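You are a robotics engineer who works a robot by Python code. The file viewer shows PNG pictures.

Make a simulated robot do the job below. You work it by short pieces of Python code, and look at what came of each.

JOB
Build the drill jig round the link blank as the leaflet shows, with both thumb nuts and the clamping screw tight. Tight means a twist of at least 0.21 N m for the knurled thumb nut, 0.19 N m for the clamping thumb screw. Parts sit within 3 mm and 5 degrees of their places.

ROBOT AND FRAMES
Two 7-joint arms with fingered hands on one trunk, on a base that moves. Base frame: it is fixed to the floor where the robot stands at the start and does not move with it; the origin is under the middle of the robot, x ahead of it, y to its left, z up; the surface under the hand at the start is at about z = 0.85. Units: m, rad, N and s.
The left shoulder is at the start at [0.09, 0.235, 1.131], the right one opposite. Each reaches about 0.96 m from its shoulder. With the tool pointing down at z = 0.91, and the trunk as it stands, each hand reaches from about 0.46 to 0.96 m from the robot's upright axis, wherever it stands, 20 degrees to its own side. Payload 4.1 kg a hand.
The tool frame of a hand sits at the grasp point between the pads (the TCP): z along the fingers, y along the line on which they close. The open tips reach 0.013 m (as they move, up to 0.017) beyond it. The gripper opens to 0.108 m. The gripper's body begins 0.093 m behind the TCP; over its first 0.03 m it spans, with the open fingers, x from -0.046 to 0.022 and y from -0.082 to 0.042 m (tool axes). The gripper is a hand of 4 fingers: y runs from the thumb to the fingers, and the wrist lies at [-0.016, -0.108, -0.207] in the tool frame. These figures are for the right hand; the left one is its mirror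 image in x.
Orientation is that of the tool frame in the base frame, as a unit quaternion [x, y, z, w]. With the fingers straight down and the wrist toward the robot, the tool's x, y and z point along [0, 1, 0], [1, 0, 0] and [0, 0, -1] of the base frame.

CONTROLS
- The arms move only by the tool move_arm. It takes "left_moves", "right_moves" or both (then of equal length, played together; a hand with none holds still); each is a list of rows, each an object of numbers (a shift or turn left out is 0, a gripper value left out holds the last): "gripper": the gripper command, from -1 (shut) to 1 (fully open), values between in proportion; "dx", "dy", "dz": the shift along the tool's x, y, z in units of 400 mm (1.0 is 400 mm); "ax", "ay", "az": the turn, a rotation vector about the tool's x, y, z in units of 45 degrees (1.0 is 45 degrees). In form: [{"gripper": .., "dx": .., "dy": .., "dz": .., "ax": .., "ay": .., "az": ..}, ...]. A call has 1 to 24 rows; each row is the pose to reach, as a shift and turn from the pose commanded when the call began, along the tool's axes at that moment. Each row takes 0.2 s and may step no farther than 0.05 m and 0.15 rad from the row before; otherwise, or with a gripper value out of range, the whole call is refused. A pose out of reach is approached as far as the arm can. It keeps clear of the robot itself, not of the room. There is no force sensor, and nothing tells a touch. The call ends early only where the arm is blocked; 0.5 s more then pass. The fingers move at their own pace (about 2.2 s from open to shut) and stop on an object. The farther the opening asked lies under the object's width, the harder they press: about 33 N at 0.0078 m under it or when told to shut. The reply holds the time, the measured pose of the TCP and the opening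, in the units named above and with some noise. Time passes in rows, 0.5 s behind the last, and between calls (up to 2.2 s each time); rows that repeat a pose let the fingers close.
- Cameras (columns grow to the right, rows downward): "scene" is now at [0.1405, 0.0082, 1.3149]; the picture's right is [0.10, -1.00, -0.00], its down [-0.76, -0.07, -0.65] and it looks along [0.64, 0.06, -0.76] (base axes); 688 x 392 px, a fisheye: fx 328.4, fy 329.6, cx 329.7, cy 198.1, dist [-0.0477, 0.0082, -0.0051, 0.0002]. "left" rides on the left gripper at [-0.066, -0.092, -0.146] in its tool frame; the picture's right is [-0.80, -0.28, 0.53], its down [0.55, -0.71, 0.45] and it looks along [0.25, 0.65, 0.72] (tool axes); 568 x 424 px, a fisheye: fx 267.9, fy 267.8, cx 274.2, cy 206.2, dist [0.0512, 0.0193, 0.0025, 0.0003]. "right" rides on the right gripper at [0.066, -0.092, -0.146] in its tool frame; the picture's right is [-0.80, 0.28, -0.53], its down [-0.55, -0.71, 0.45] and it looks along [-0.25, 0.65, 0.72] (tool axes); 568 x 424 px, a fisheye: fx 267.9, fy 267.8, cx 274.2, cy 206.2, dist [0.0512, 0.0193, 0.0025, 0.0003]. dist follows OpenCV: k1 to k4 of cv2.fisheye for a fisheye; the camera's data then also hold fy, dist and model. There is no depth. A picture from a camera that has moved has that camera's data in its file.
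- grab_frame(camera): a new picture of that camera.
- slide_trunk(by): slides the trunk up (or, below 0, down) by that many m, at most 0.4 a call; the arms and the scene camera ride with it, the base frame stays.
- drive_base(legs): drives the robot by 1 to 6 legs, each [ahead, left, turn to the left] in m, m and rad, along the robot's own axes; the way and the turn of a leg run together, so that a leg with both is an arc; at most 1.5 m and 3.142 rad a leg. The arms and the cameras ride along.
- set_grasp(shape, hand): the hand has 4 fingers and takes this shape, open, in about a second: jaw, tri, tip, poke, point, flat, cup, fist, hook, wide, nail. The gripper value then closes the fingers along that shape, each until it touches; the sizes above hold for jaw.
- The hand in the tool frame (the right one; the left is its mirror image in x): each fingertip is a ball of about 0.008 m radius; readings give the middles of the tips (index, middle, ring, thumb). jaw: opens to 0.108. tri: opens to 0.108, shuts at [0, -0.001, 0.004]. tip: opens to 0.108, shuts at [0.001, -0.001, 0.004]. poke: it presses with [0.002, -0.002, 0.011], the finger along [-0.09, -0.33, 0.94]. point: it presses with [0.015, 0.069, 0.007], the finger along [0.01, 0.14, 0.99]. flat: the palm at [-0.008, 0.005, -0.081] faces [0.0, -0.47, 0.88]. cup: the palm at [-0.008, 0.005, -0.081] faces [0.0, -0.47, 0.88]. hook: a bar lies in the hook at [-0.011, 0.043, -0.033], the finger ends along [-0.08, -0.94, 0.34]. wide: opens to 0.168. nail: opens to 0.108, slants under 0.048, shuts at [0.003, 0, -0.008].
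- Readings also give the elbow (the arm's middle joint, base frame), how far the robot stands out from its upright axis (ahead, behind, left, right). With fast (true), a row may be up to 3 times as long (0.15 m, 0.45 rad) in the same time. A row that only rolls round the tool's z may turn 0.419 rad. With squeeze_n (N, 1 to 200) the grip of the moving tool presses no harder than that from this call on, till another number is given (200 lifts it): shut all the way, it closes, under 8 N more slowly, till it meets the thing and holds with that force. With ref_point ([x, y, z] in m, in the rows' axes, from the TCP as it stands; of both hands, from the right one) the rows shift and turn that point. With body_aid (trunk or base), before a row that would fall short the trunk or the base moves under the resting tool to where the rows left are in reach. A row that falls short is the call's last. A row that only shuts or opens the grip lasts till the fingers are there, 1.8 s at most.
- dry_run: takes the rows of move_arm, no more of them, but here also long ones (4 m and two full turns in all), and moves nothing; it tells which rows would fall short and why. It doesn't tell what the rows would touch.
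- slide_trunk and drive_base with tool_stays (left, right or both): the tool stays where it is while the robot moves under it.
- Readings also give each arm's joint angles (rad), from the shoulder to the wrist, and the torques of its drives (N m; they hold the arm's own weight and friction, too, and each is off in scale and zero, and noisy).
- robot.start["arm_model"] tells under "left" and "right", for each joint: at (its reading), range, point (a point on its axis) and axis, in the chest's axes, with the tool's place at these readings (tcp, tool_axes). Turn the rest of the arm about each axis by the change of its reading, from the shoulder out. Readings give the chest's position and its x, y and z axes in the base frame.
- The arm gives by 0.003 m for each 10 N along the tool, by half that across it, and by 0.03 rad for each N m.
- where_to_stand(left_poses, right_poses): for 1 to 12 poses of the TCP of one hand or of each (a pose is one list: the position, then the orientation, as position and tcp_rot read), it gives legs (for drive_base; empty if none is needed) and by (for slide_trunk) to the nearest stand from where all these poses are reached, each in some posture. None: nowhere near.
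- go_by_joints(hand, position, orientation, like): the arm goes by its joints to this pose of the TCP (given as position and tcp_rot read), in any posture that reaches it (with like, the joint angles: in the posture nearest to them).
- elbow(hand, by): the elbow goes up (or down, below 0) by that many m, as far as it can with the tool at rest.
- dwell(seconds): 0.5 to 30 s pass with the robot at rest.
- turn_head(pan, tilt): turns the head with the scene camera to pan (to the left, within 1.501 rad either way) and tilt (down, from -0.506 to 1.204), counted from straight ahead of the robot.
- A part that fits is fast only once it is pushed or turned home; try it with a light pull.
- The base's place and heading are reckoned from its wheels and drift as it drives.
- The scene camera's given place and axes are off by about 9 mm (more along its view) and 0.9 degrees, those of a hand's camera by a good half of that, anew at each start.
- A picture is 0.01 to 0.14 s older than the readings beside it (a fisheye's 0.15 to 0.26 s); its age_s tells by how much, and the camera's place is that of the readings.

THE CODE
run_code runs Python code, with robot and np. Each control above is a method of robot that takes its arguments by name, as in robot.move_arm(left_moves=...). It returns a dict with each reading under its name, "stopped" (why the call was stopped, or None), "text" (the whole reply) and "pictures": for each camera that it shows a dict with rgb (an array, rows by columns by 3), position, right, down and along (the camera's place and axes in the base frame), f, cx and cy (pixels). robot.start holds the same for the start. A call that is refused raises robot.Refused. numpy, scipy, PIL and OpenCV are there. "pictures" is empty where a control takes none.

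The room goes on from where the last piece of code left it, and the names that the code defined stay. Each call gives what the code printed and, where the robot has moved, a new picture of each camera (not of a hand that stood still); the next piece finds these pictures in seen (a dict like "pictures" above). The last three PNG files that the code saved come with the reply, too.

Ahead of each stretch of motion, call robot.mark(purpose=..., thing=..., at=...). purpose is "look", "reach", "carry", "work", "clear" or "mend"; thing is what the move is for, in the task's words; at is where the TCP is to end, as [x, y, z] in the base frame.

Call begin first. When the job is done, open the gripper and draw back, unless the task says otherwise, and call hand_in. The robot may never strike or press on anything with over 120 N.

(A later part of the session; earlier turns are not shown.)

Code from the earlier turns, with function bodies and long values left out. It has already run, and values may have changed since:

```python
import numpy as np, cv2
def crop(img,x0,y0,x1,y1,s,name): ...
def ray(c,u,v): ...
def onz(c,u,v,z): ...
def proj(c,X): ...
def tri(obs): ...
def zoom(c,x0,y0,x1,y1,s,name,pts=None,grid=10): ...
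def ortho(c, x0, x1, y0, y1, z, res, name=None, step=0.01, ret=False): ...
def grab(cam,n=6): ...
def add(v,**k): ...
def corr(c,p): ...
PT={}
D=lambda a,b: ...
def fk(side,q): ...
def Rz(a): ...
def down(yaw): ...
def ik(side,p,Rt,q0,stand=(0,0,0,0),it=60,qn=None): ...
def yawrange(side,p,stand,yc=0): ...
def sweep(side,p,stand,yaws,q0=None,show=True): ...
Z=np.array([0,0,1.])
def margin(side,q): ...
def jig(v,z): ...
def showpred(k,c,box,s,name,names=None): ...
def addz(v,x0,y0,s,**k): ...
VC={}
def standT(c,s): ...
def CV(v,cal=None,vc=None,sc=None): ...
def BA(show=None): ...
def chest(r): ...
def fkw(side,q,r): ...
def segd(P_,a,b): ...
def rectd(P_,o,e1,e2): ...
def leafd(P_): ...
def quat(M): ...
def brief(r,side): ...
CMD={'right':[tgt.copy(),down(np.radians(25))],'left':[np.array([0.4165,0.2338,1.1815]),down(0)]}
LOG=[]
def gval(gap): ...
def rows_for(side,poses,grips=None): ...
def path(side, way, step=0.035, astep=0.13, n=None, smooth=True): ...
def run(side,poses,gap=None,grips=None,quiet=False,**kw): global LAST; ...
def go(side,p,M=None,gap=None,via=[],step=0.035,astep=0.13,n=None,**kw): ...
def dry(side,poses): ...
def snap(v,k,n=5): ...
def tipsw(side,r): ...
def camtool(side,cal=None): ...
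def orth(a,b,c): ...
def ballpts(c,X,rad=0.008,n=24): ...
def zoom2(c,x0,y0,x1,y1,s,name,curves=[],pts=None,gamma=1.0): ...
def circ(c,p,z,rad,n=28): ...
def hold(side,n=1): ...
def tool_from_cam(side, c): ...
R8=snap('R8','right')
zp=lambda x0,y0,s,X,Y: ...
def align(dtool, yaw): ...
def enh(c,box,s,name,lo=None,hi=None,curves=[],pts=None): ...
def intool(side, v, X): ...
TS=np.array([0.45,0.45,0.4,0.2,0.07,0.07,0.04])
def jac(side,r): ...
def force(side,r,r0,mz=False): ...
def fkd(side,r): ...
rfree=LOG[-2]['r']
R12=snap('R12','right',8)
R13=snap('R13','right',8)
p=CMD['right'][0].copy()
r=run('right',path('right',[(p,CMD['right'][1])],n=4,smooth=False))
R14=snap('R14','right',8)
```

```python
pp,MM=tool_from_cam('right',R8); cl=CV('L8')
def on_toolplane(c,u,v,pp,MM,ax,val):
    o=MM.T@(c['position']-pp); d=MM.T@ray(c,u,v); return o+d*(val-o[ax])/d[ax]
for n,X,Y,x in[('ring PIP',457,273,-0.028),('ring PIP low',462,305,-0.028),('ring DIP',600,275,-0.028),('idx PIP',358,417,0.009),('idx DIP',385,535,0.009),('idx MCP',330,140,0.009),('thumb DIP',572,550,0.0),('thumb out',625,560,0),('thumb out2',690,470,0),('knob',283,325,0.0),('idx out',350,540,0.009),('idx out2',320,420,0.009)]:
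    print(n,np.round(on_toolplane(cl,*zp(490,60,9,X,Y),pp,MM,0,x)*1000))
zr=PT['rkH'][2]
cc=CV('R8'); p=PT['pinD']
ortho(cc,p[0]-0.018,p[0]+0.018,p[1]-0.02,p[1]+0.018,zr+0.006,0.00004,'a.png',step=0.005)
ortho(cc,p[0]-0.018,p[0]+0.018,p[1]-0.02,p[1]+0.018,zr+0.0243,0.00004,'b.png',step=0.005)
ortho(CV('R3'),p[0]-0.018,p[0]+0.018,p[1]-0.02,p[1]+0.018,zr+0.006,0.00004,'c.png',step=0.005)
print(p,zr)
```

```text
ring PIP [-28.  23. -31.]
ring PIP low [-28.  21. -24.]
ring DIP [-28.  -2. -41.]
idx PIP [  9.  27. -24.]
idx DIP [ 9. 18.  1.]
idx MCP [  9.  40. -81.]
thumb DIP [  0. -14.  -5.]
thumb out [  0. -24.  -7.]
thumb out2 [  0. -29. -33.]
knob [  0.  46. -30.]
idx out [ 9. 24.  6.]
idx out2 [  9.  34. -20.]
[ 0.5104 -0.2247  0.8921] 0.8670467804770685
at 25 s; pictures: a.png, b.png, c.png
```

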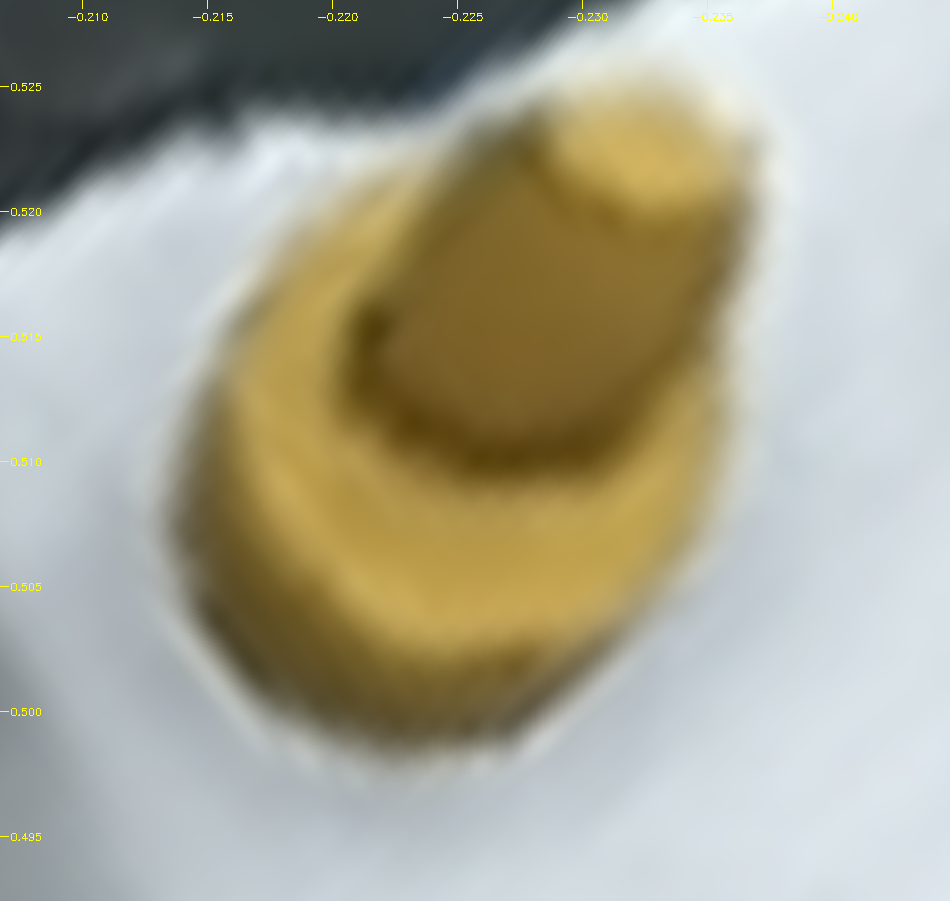

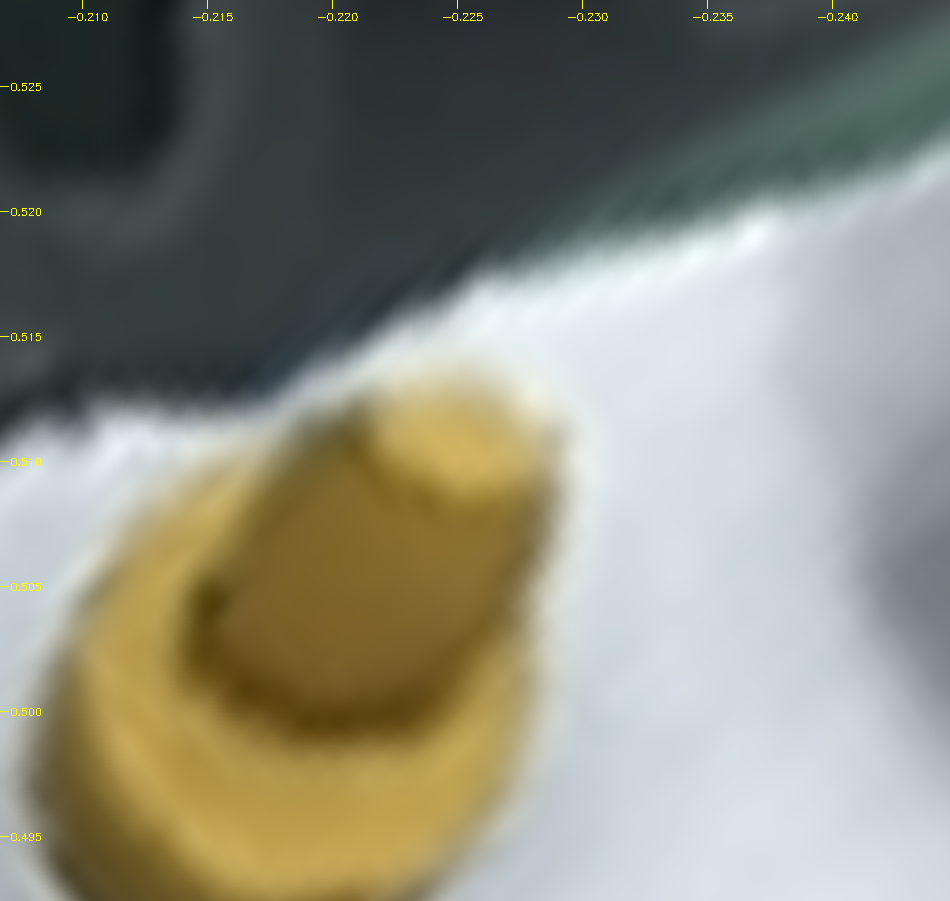

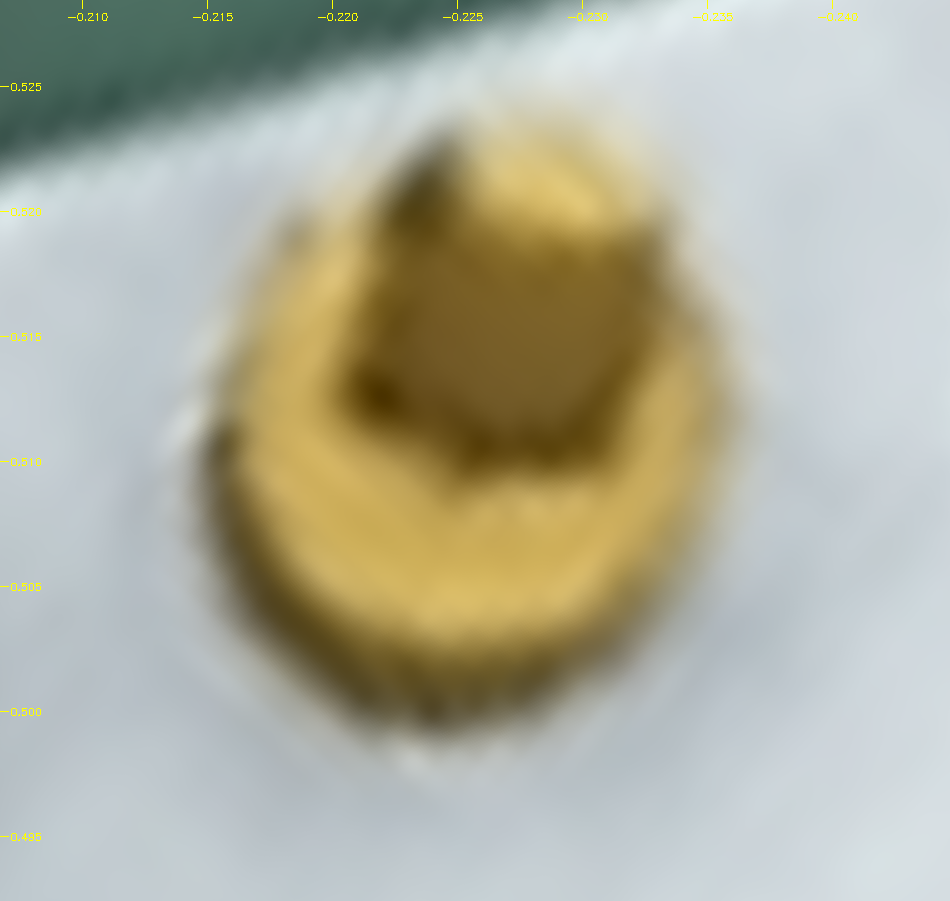

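```python
robot.mark(purpose='clear',thing='round locating pin',at=[0.375,0.06,0.97])
p0=CMD['right'][0].copy(); M0=CMD['right'][1]
p0[2]=0.897
r=run('right',[(p0,M0)]*3,gap=0.028,quiet=True); print(r['time_s'],r['right_fingertips'])
p1=p0+Z*0.03; p2=np.array([0.385,0.035,0.975])
ps=path('right',[(p1,M0),(p2,down(np.radians(25)))],step=0.03,astep=0.1)
r=run('right',ps); 
r=robot.set_grasp(shape='jaw',hand='right'); LAST=r; brief(r,'right')
R15=snap('R15','right',8)
cc=CV('R15'); u=proj(cc,PT['hL']).astype(int); print(u)
enh(R15,(u[0]-55,u[1]-60,u[0]+45,u[1]+30),10,'a.png',curves=[circ(cc,PT['hL'],PT['hL'][2],0.01),circ(cc,PT['hL'],PT['hL'][2]+0.0243,0.0035)],pts=[proj(cc,PT['stL'])])
```

```text
26.9 [[0.0101, 0.022, 0.0043], [-0.0097, 0.0223, 0.0052], [-0.0274, -0.0078, -0.0603], [-0.0013, -0.0229, 0.0027]]
t 28.2 stop None cmd [0.385 0.035 0.975] read-cmd mm [0.5 1.1 0.8] mrad [ 0.  -0.   2.8] gap 0.0304 tq [20.2, 4.09, 9.08, 1.72, -1.56, 0.49, 0.01]
t 29.1 stopped None pos [0.3855, 0.0363, 0.9754] rot [0.537, 0.844, -0.001, 0.0] gap 0.1054 
 q [1.339, 0.564, -1.234, 2.065, 0.817, -1.452, 1.325] tq [19.75, 4.74, 9.33, 1.98, -1.64, 0.62, 0.08] 
 tips [[0.0083, 0.0613, 0.0043], [-0.0098, 0.0597, 0.0053], [-0.0269, 0.0539, 0.0007], [-0.0073, -0.062, 0.0029]] elbow [0.2609, -0.3633, 1.1361]
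[193 264]
at 29 s; pictures: scene, right, a.png
```

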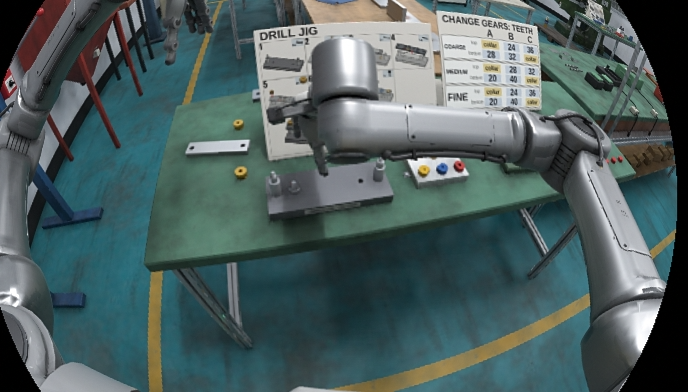

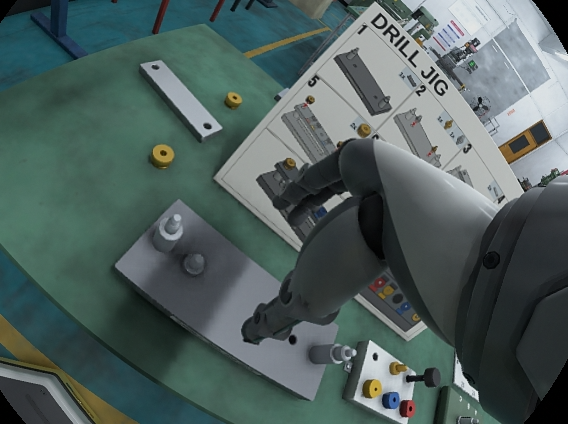

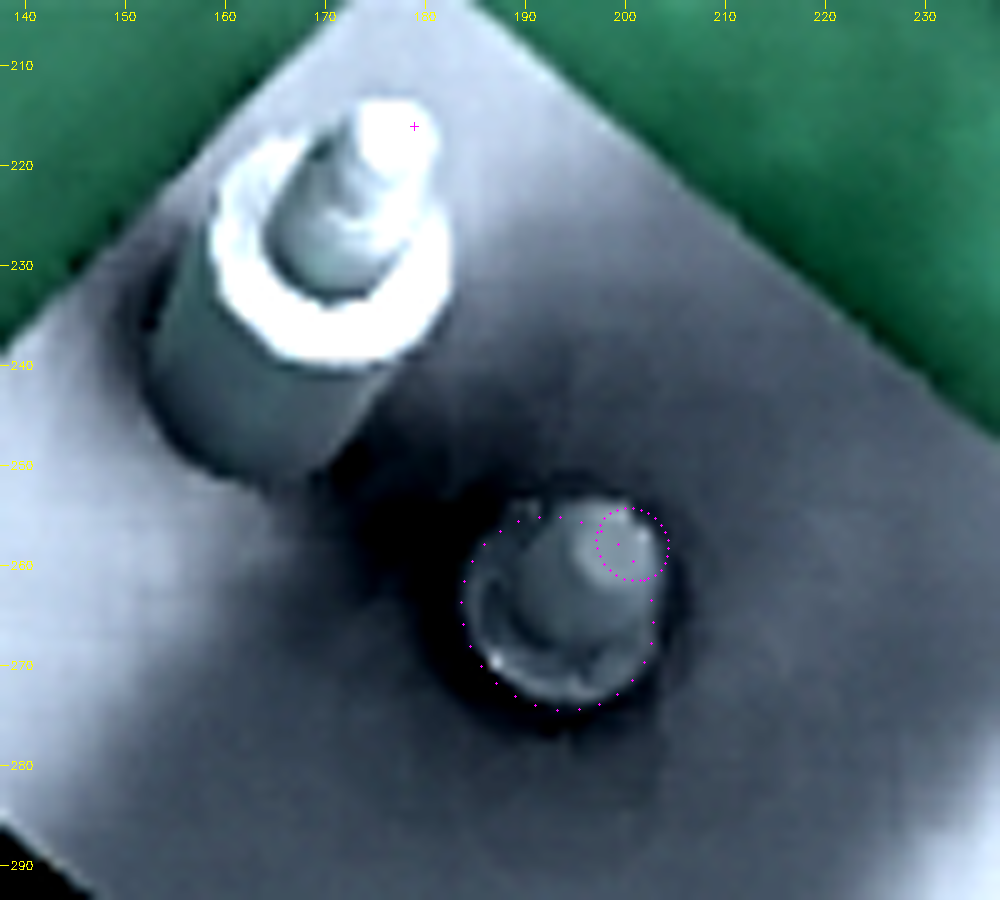

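```python
addz('R15',138,204,10,stL=(395,138,.5),p1=(618,547,.5))
robot.mark(purpose='reach',thing='diamond locating pin',at=[0.51,-0.225,0.879])
M=down(np.radians(57))
pD=PT['pinD'].copy()
ph=pD-M[:,1]*0.001; ph[2]=0.935
p0=CMD['right'][0]; w=p0+(ph-p0)*0.8; w[2]=0.97
ps=path('right',[(w,down(np.radians(52))),(ph,M)],step=0.03,astep=0.1)
r=run('right',ps+[ps[-1]],gap=0.032); brief(r,'right')
R16=snap('R16','right',8); cc=CV('R16')
zoom2(R16,170,215,350,395,6,'a.png',pts=[proj(cc,PT[n]) for n in PT])
ortho(cc,pD[0]-0.018,pD[0]+0.022,pD[1]-0.018,pD[1]+0.02,zr+0.008,0.00004,'b.png',step=0.005)
```

```text
t 32.3 stop None cmd [ 0.5099 -0.2256  0.935 ] read-cmd mm [-0.7 -0.1  0.6] mrad [2.5 1.3 0.1] gap 0.0314 tq [21.13, 9.35, 10.05, 1.27, -0.96, 1.02, 0.09]
t 32.3 stopped None pos [0.5092, -0.2257, 0.9356] rot [0.284, 0.959, 0.001, -0.001] gap 0.0314 
 q [1.183, 1.025, -1.103, 1.705, 1.562, -0.923, -0.112] tq [21.13, 9.35, 10.05, 1.27, -0.96, 1.02, 0.09] 
 tips [[0.0092, 0.023, 0.0037], [-0.0099, 0.0246, 0.0038], [-0.0266, 0.0246, 0.0003], [-0.0009, -0.0244, 0.0033]] elbow [0.1802, -0.5273, 1.1549]
at 32 s; pictures: scene, right, a.png, b.png
```

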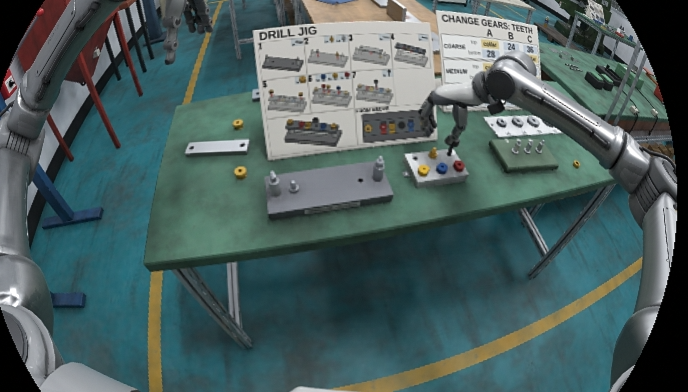

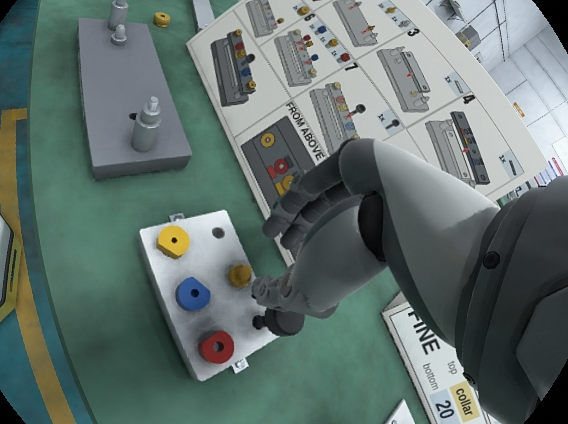

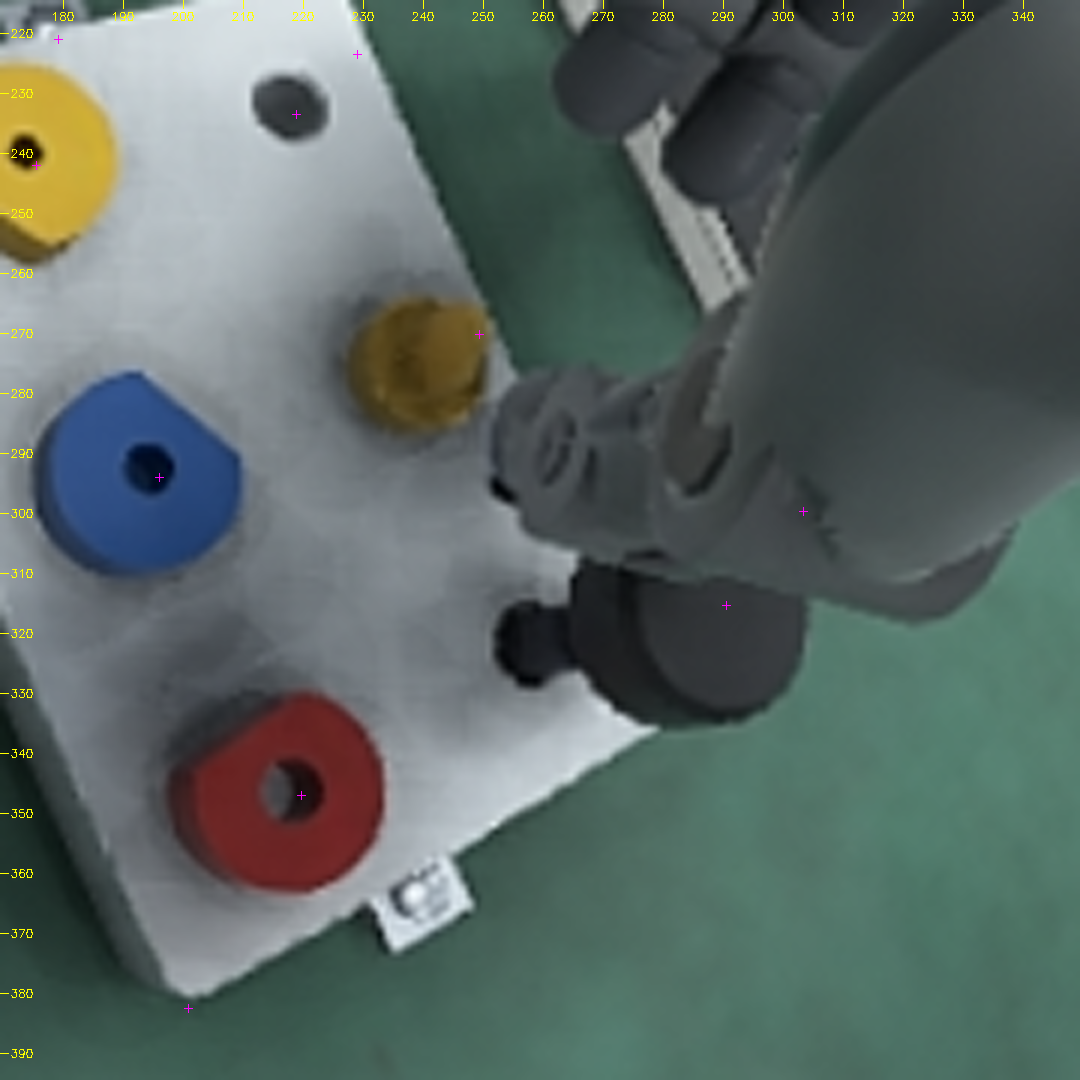

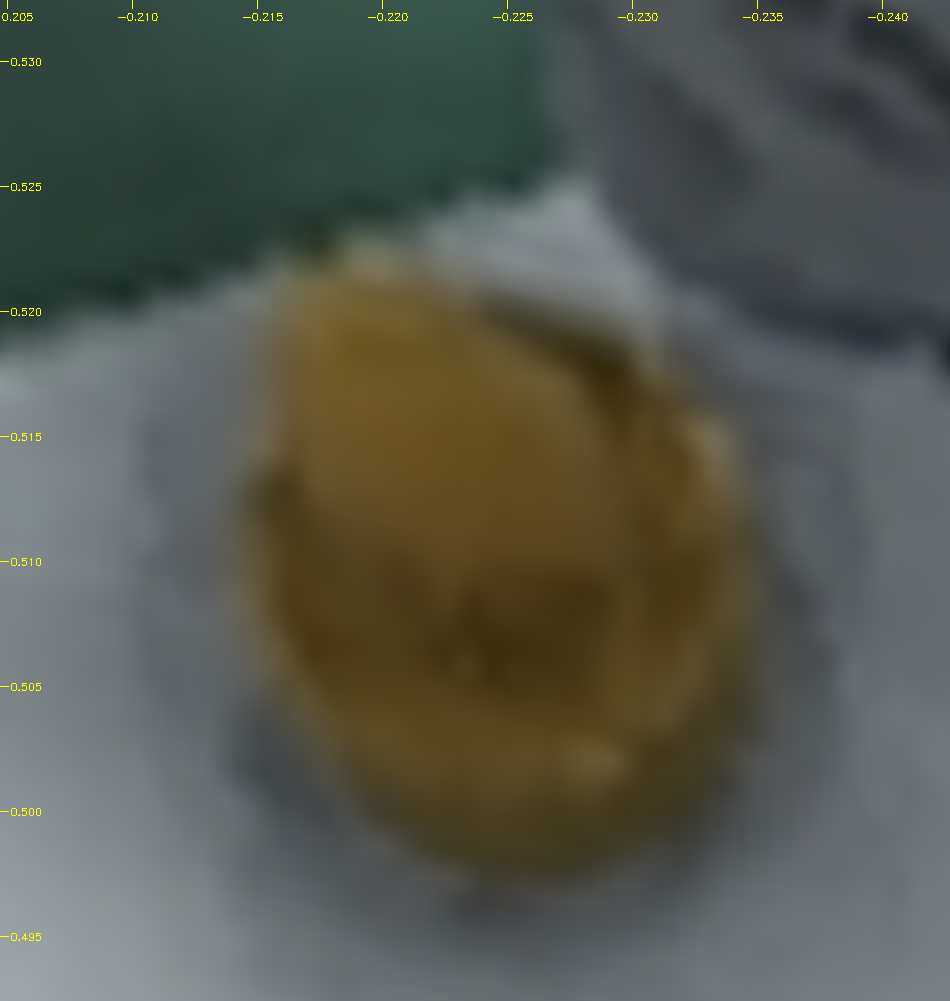

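```python
addz('R16',170,215,6,yel=(24,152),blu=(149,468),red=(292,790),rkH=(290,108),rkNR=(180,1003,.6),scr=(720,612,.8))
zoom2(R16,60,0,240,215,5,'a.png',pts=[proj(cc,PT[n]) for n in PT])
S16=snap('S16','scene',8); cs=CV('S16')
zoom2(S16,395,85,485,190,10,'b.png',[ballpts(cs,t,n=16) for t in tipsw('right',r)],pts=[proj(cs,PT[n]) for n in PT],gamma=0.7)
zoom2(R15,280,325,450,424,7,'c.png',pts=[proj(CV('R15'),PT[n]) for n in PT])
```

```text
at 32 s; pictures: a.png, b.png, c.png
```

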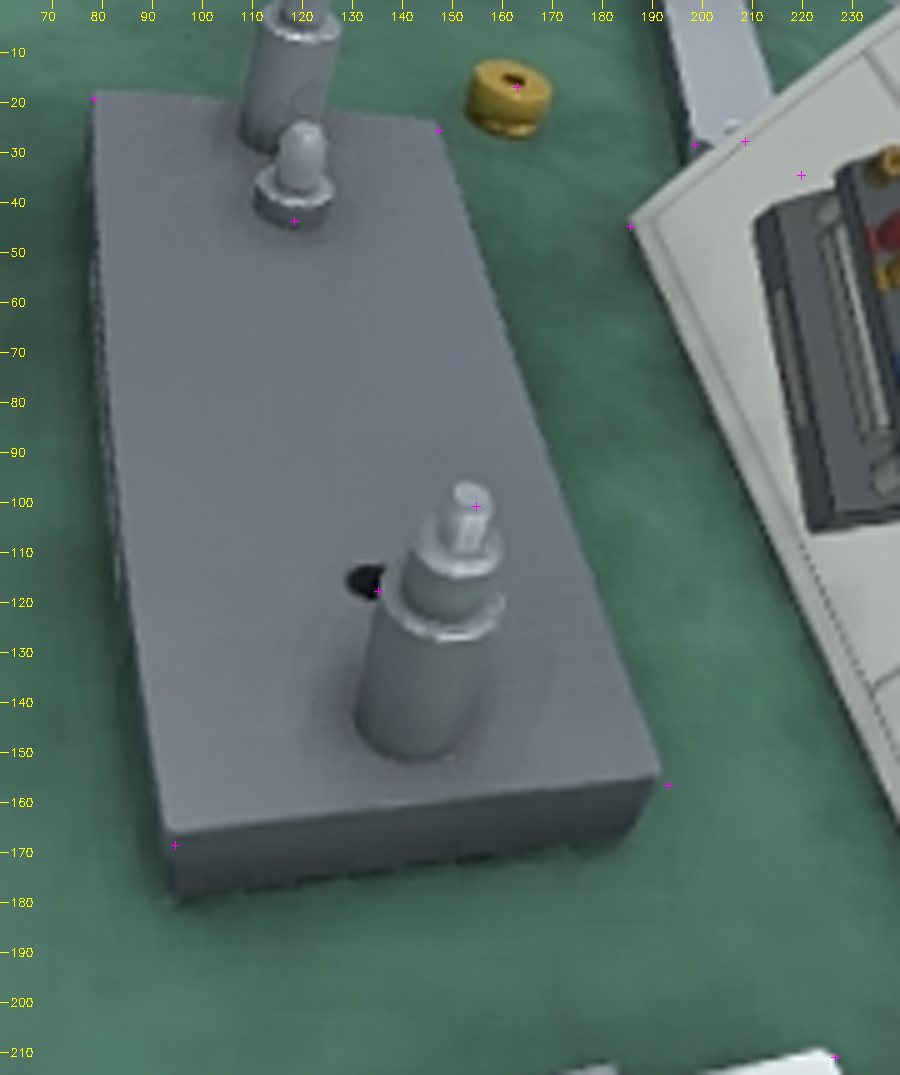

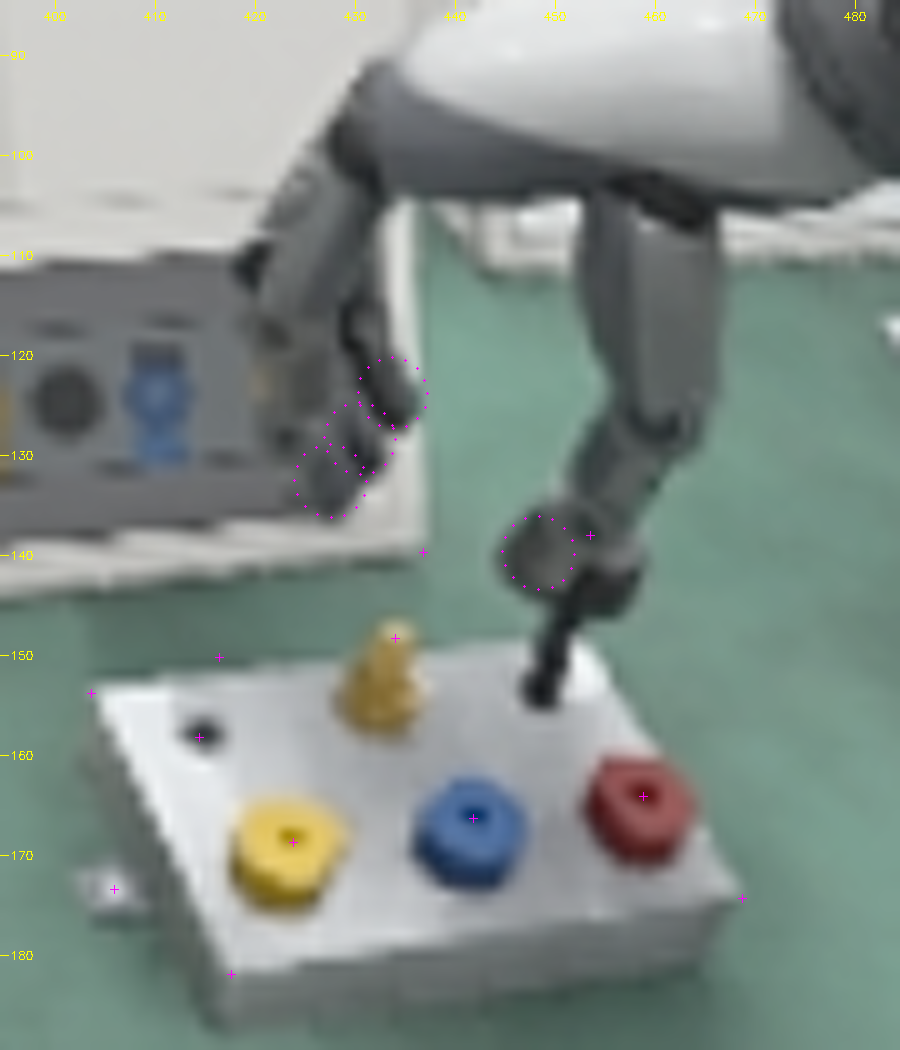

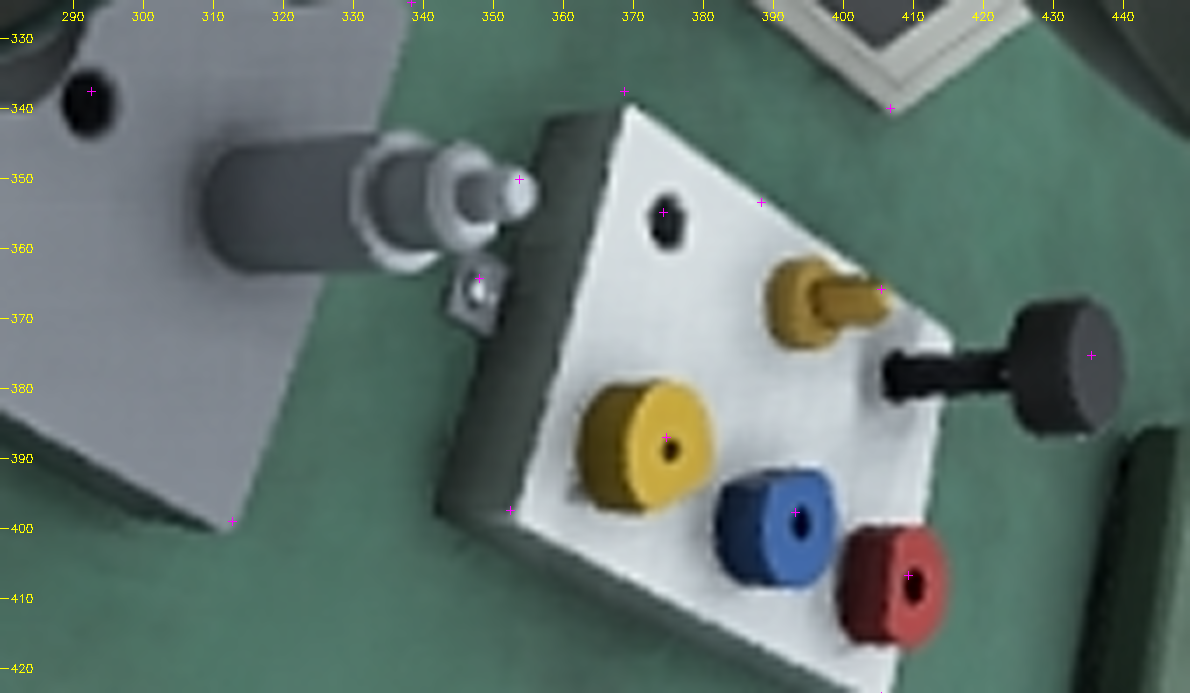

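```python
addz('R16',60,0,5,bNL=(93,91),bFL=(437,122),bFR=(662,772),bNR=(166,833),stR=(472,495),nutN=(514,80),lfBL=(627,219))
addz('R15',280,325,7,hR=(88,102),stR=(520,193),bNR=(231,535),rkH=(666,221),rkFL=(627,102),yel=(671,450),blu=(801,523),red=(914,586),lfBR=(892,117),scr=(1096,366),pinD=(882,302,.6))
addz('S16',395,85,10,rkH=(203,734),yel=(293,837),blu=(474,815),red=(644,793),rkFL=(94,685),rkNR=(741,891))
BA(['pinD','rkH','yel','blu','red','scr','hL','hR','stL','stR'])
for v in VC: print(v,np.round(VC[v]*1000,1))
zr=PT['rkH'][2]; ct=camtool('right')
# collar centre from its outline
cc=CV('R16'); pD=PT['pinD'].copy()
zoom2(R16,220,255,262,295,22,'a.png',[circ(cc,pD,zr,0.01),circ(cc,pD,zr+0.008,0.01)],gamma=0.7)
zoom2(R8,260,282,300,318,22,'b.png',[circ(CV('R8'),pD,zr,0.01),circ(CV('R8'),pD,zr+0.008,0.01)],gamma=0.9)
print(intool('right','R16',np.r_[pD[:2],zr]),intool('right','R16',PT['scr']))
```

```text
rms 0.48503621363826815
scene [ 13.4  -6.5   8.3 -10.1  -0.1  -2.5] [1.7 1.7 1.6 2.5 2.3 1.9]
right [-0.3 -0.9 -7.6 -3.7 -6.8 -5.2] [0.6 0.7 1.3 1.8 1.6 1.6]
left [ 2.   2.  -0.  -3.5  3.9  2. ] [1.5 1.3 1.7 2.6 3.1 2.3]
stand 1 [-0.4  2.1  0.7]
pinD [ 0.5092 -0.2246  0.8931] [1.3 0.9 1.7]
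rkH [ 0.4973 -0.1822  0.8681] [0.9 0.7 1.3]
yel [ 0.4514 -0.1962  0.8824] [0.9 0.6 1.3]
blu [ 0.4644 -0.2391  0.8824] [0.9 0.7 1.3]
red [ 0.4774 -0.2822  0.8823] [0.9 0.7 1.3]
scr [ 0.523  -0.2682  0.9182] [1.  0.8 1.4]
hL [0.3732 0.0693 0.8728] [1.  0.7 1.3]
hR [ 0.4122 -0.0599  0.8727] [0.9 0.6 1.3]
stL [0.3625 0.1048 0.932 ] [1.  0.7 1.2]
stR [ 0.4228 -0.0952  0.9319] [0.9 0.6 1.2]
S1 [ 0.   0.1  0.3 -0.4 -0.2 -0.7]
R1 [ 0.1 -0.  -0.  -0.3  0.1  0.5]
L1 [0.  0.3 0.  0.1 0.3 0.1]
S2 [ 0.2 -0.4 -0.3  0.9  0.4  0.5]
R2 [ 0.1 -0.1 -0.5  0.  -0.6  0.6]
L2 [ 0.2  0.1 -0.  -0.3  0.1  0.4]
R3 [-0.8  0.4 -0.5 -0.3 -0.7 -0.7]
R4 [-0.5  0.4 -0.3 -0.2 -0.5 -0.3]
R6 [ 0.4 -0.3 -1.4 -0.3  0.5 -0.3]
R8 [ 0.3 -0.4  0.1  0.3  0.2  0. ]
S8 [-0.  -0.   0.1  0.  -0.   0. ]
L8 [-0.1 -0.2  0.  -0.  -0.2 -0.4]
R9 [-0.2  0.1  0.  -0.2  0.3  0.3]
R15 [ 0.4 -0.4  1.2  0.8 -0.1  0.4]
R16 [ 0.1  0.7  1.2 -0.4  0.3 -0.9]
S16 [-0.   0.3 -0.  -0.6 -0.1  0.1]
[0.0008 0.0027 0.0673] [-0.0343 -0.0264  0.017 ]
at 32 s; pictures: a.png, b.png
```

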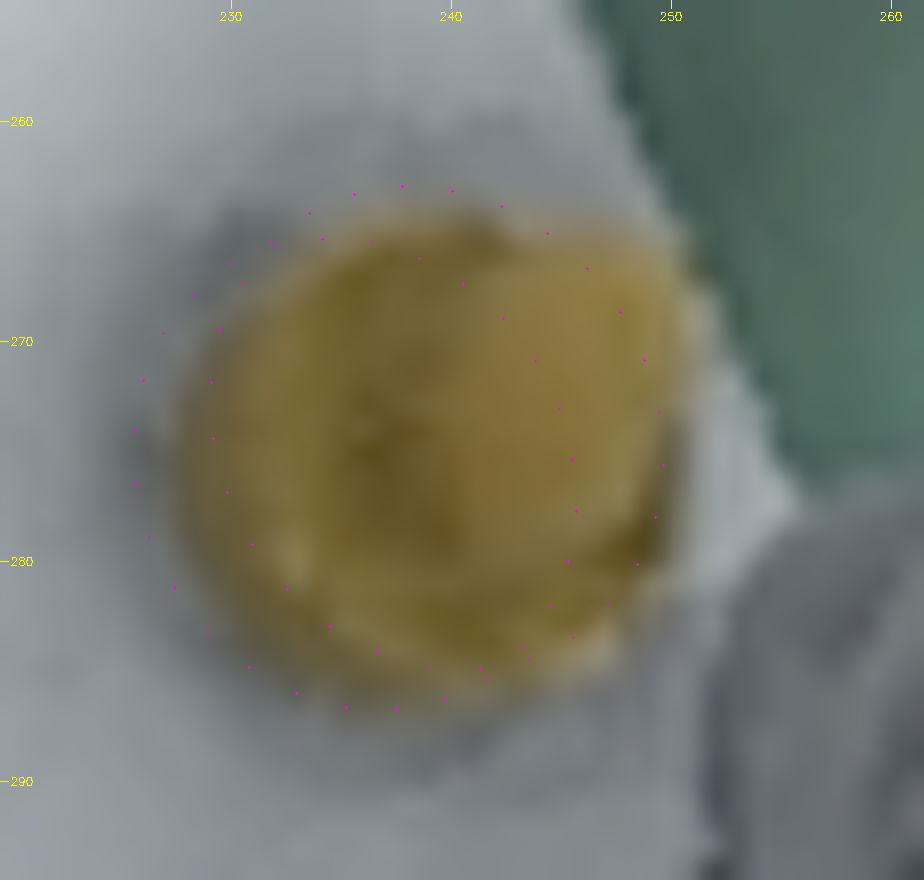

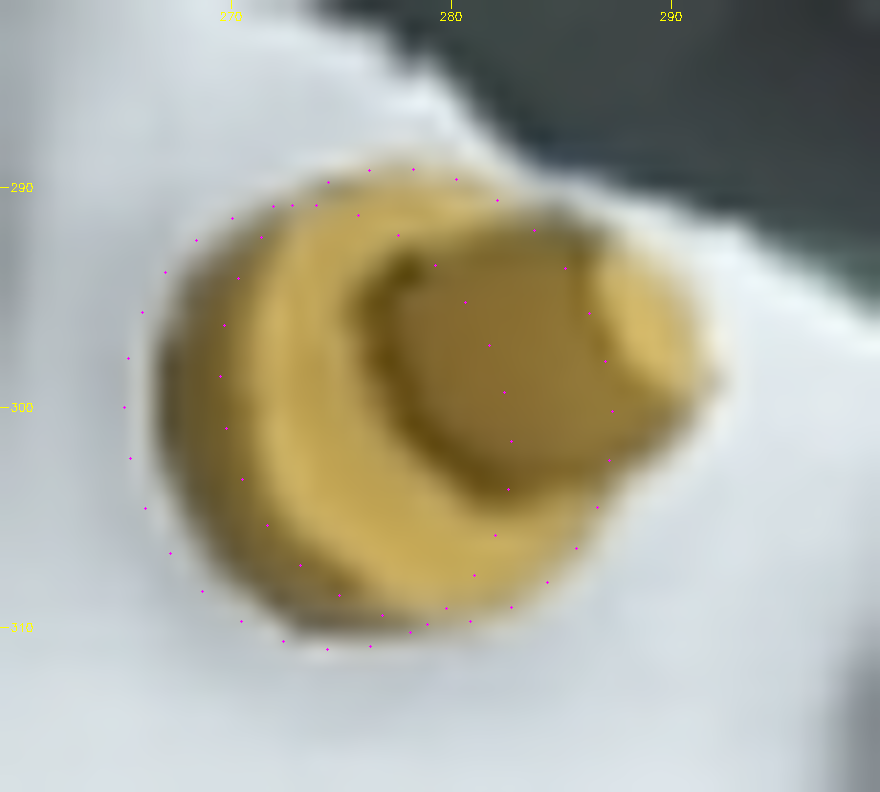

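```python
rfree=r
M=CMD['right'][1]
p=CMD['right'][0]+M@[0.0003,0.0022,0.0555]
w=p+Z*0.012
ps=path('right',[(w,M)],step=0.02)+[(p+Z*0.005,M),(p+Z*0.001,M),(p,M)]
r=run('right',ps); brief(r,'right'); print('F',force('right',r,rfree))
R17=snap('R17','right',8); cc=CV('R17')
zoom2(R17,200,200,380,400,5,'a.png',[ballpts(ct,t) for t in np.array(r['right_fingertips'])],pts=[proj(cc,PT[n]) for n in PT],gamma=0.7)
```

```text
t 33.8 stop None cmd [ 0.5109 -0.2236  0.8795] read-cmd mm [0.3 1.8 4.3] mrad [ 0.6  1.9 -4.3] gap 0.0322 tq [14.5, 6.26, 4.98, 1.55, -0.4, 0.32, -0.03]
t 33.8 stopped None pos [0.5112, -0.2218, 0.8838] rot [0.286, 0.958, 0.0, -0.001] gap 0.0322 
 q [1.138, 0.983, -1.152, 1.669, 1.511, -0.852, -0.127] tq [14.5, 6.26, 4.98, 1.55, -0.4, 0.32, -0.03] 
 tips [[0.0092, 0.023, 0.0037], [-0.0099, 0.0246, 0.0038], [-0.0266, 0.0246, 0.0003], [-0.0018, -0.0243, 0.004]] elbow [0.1839, -0.5219, 1.1282]
F [-1.2 -2.6 11.9]
at 34 s; pictures: scene, right, a.png
```

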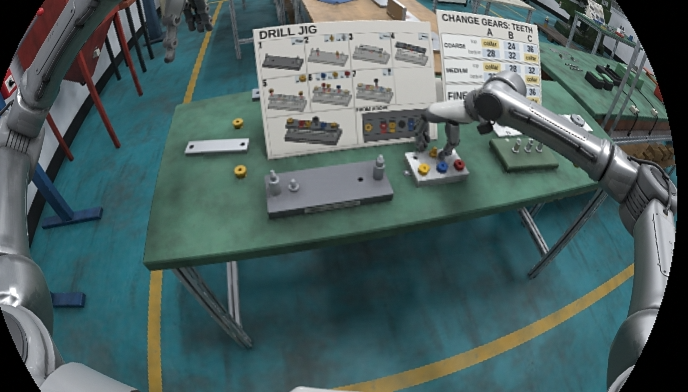

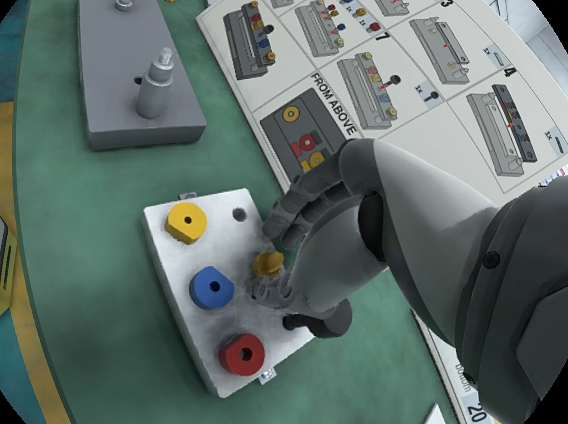

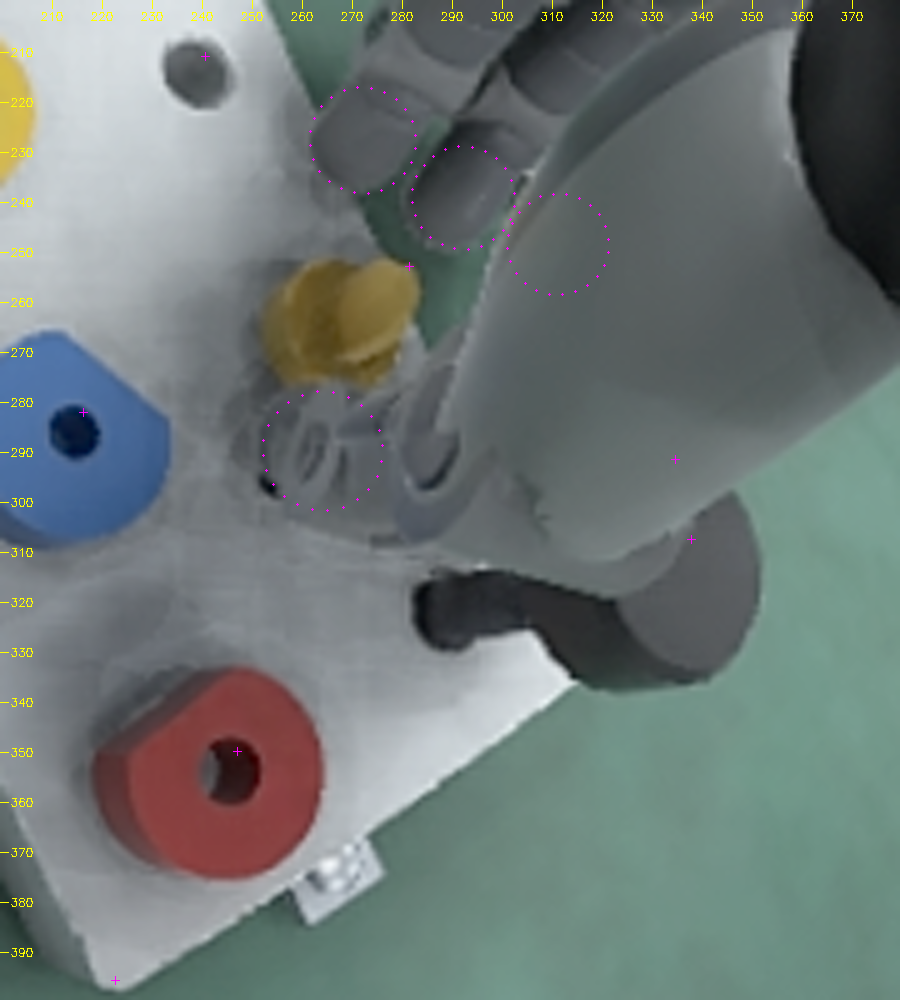

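```python
p=CMD['right'][0].copy(); p[2]=0.8838
r=run('right',[(p,M)]*2); brief(r,'right'); print('F',force('right',r,rfree))
R17=snap('R17','right',8); cc=CV('R17'); S17=snap('S17','scene',8); L17=snap('L17','left',8)
zoom2(R17,160,190,350,400,5,'a.png',[ballpts(ct,t) for t in np.array(r['right_fingertips'])],pts=[proj(cc,PT[n]) for n in PT],gamma=0.7)
cs=CV('S17');cl=CV('L17')
zoom2(S17,410,120,470,175,16,'b.png',[ballpts(cs,t,n=16) for t in tipsw('right',r)],pts=[proj(cs,PT[n]) for n in PT],gamma=0.7)
zoom2(L17,515,95,568,160,14,'c.png',[ballpts(cl,t,n=16) for t in tipsw('right',r)],pts=[proj(cl,PT[n]) for n in PT],gamma=0.7)
```

```text
t 34.4 stop None cmd [ 0.5109 -0.2236  0.8838] read-cmd mm [0.3 1.8 0. ] mrad [ 1.1  3.8 -4.3] gap 0.0333 tq [18.89, 8.97, 9.4, 2.46, -0.73, 0.79, 0.09]
t 34.4 stopped None pos [0.5112, -0.2218, 0.8838] rot [0.286, 0.958, 0.0, -0.002] gap 0.0333 
 q [1.14, 0.984, -1.15, 1.672, 1.513, -0.853, -0.124] tq [18.89, 8.97, 9.4, 2.46, -0.73, 0.79, 0.09] 
 tips [[0.0092, 0.023, 0.0037], [-0.0099, 0.0246, 0.0038], [-0.0266, 0.0246, 0.0003], [-0.0018, -0.0243, 0.004]] elbow [0.1839, -0.5219, 1.1282]
F [ 1.4 -0.7  1.6]
at 34 s; pictures: scene, a.png, b.png, c.png
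```

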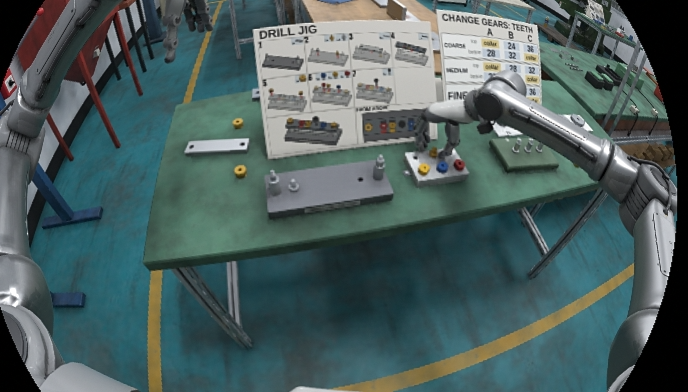

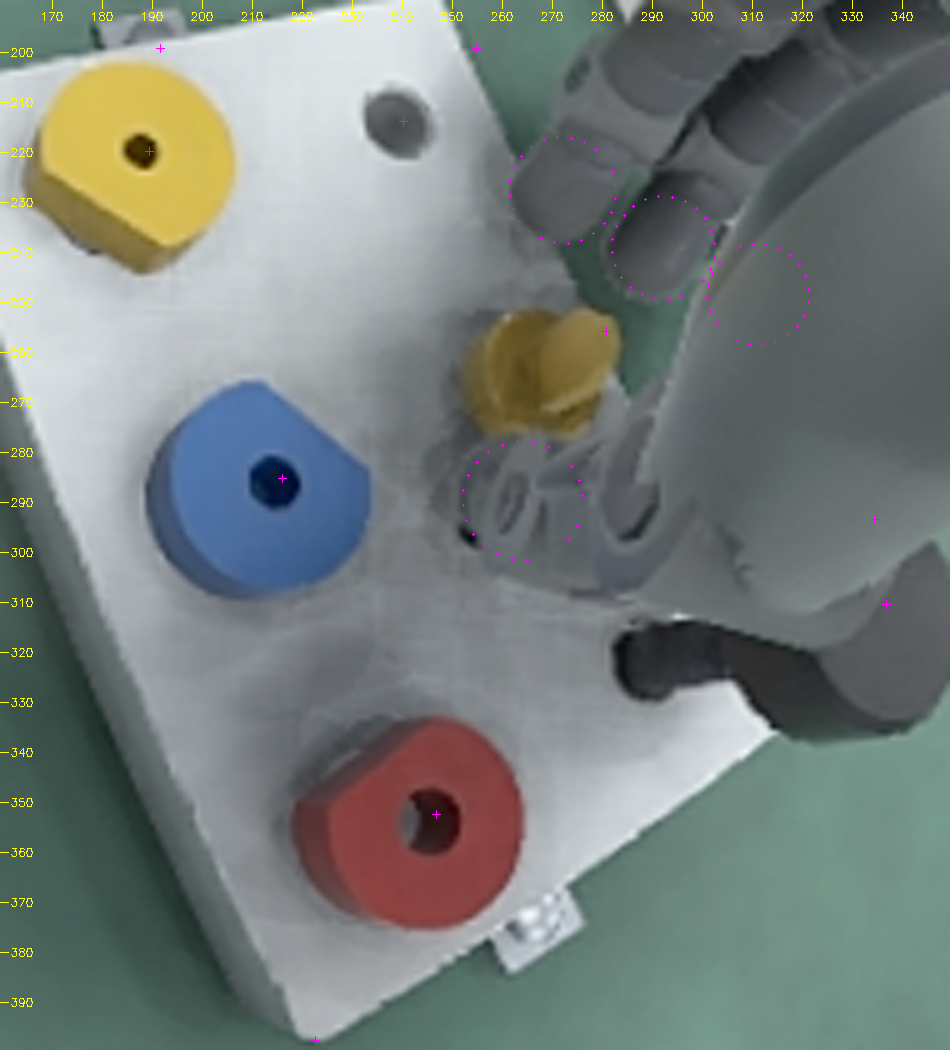

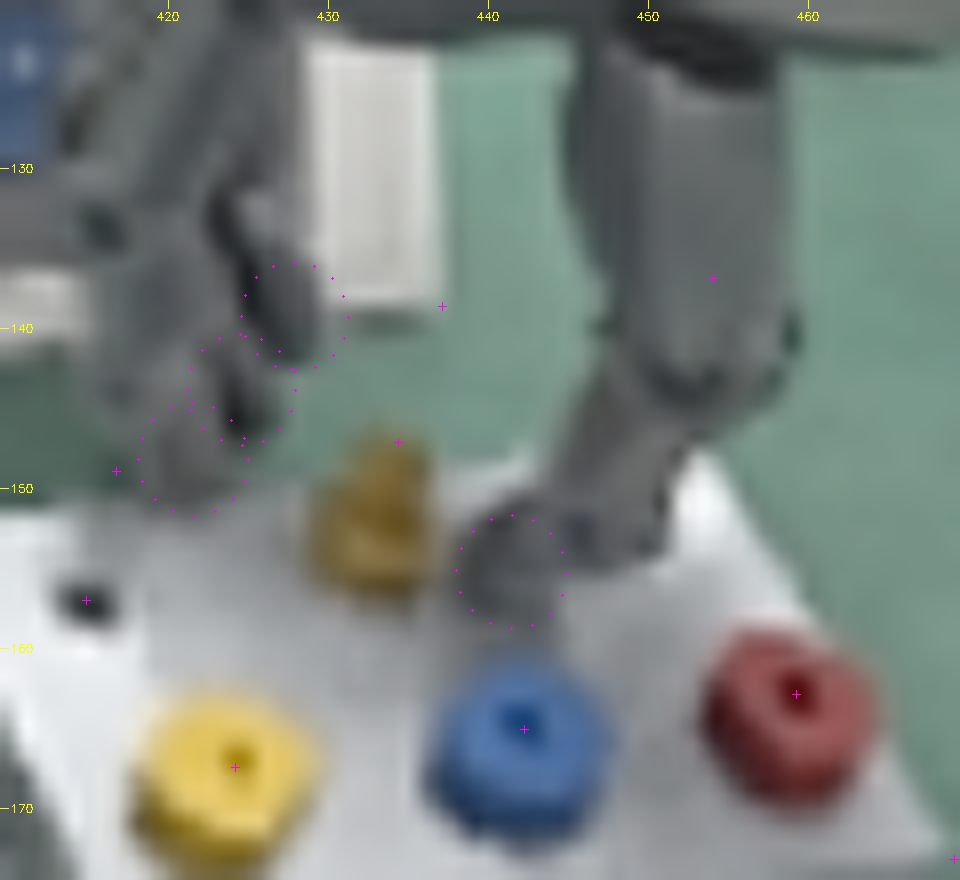

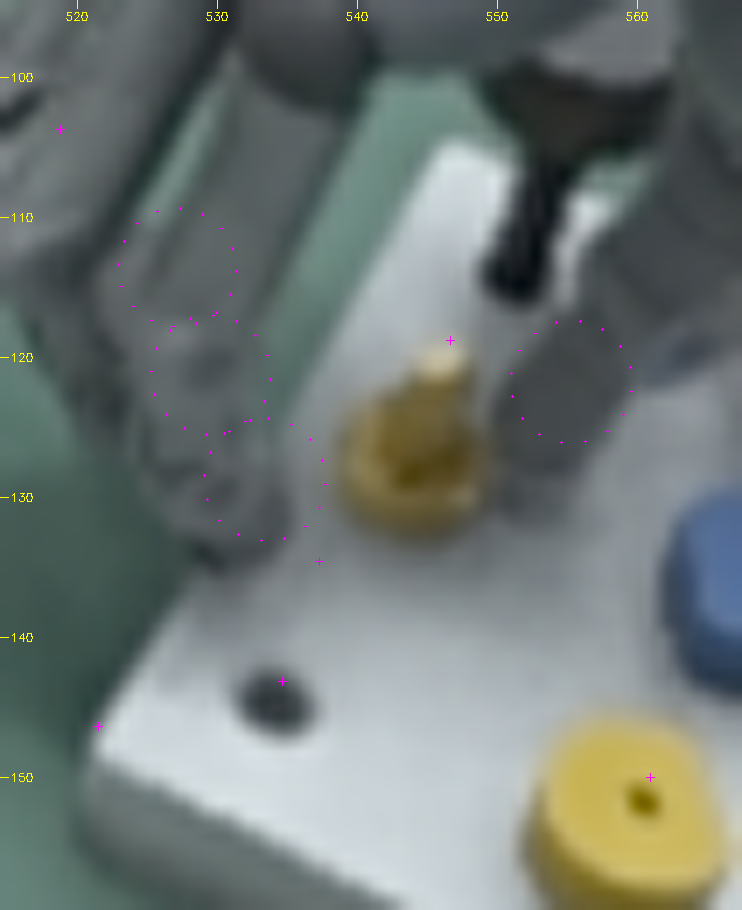

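```python
addz('R17',160,190,5,yel=(141,151),blu=(274,481),red=(429,821),rkH=(398,124),rkNR=(306,1047,.6))
BA(['pinD','rkH'])
zr=PT['rkH'][2]; ct=camtool('right'); pD=PT['pinD']+[0.0007,-0.0002,0]
print(VC['R17']*1000, intool('right','R17',np.r_[pD[:2],zr]))
cc=CV('R17')
zoom2(R17,240,235,300,305,14,'a.png',[circ(cc,pD,zr,0.01),circ(cc,pD,zr+0.008,0.01)],gamma=0.7)
ortho(cc,pD[0]-0.016,pD[0]+0.022,pD[1]-0.016,pD[1]+0.02,zr+0.008,0.00004,'b.png',step=0.005); print(pD)
```

```text
code12:51: RuntimeWarning: invalid value encountered in sqrt
  try: sd=un(np.sqrt(np.diag(np.linalg.inv(s.jac.T@s.jac))))
rms 0.48069674008088353
scene [ 13.5  -6.6   8.4 -10.3   0.3  -2.2] [1.7 1.7 1.6 2.5 2.3 1.9]
right [-0.1 -0.8 -7.4 -4.2 -6.7 -5. ] [0.6 0.7 1.2 1.8 1.6 1.6]
left [ 2.3  1.8  0.1 -3.3  4.3  2.3] [1.5 1.3 1.7 2.6 3.1 2.2]
stand 1 [-0.5  2.1  0.6]
pinD [ 0.509  -0.2248  0.893 ] [1.2 0.9 1.6]
rkH [ 0.4972 -0.1826  0.868 ] [0.8 0.6 1.2]
[ 0.5072 -0.0405  0.6721  0.2327  0.2373 -0.2294] [-0.0004 -0.0024  0.0174]
[ 0.5097 -0.225   0.893 ]
at 34 s; pictures: a.png, b.png
```

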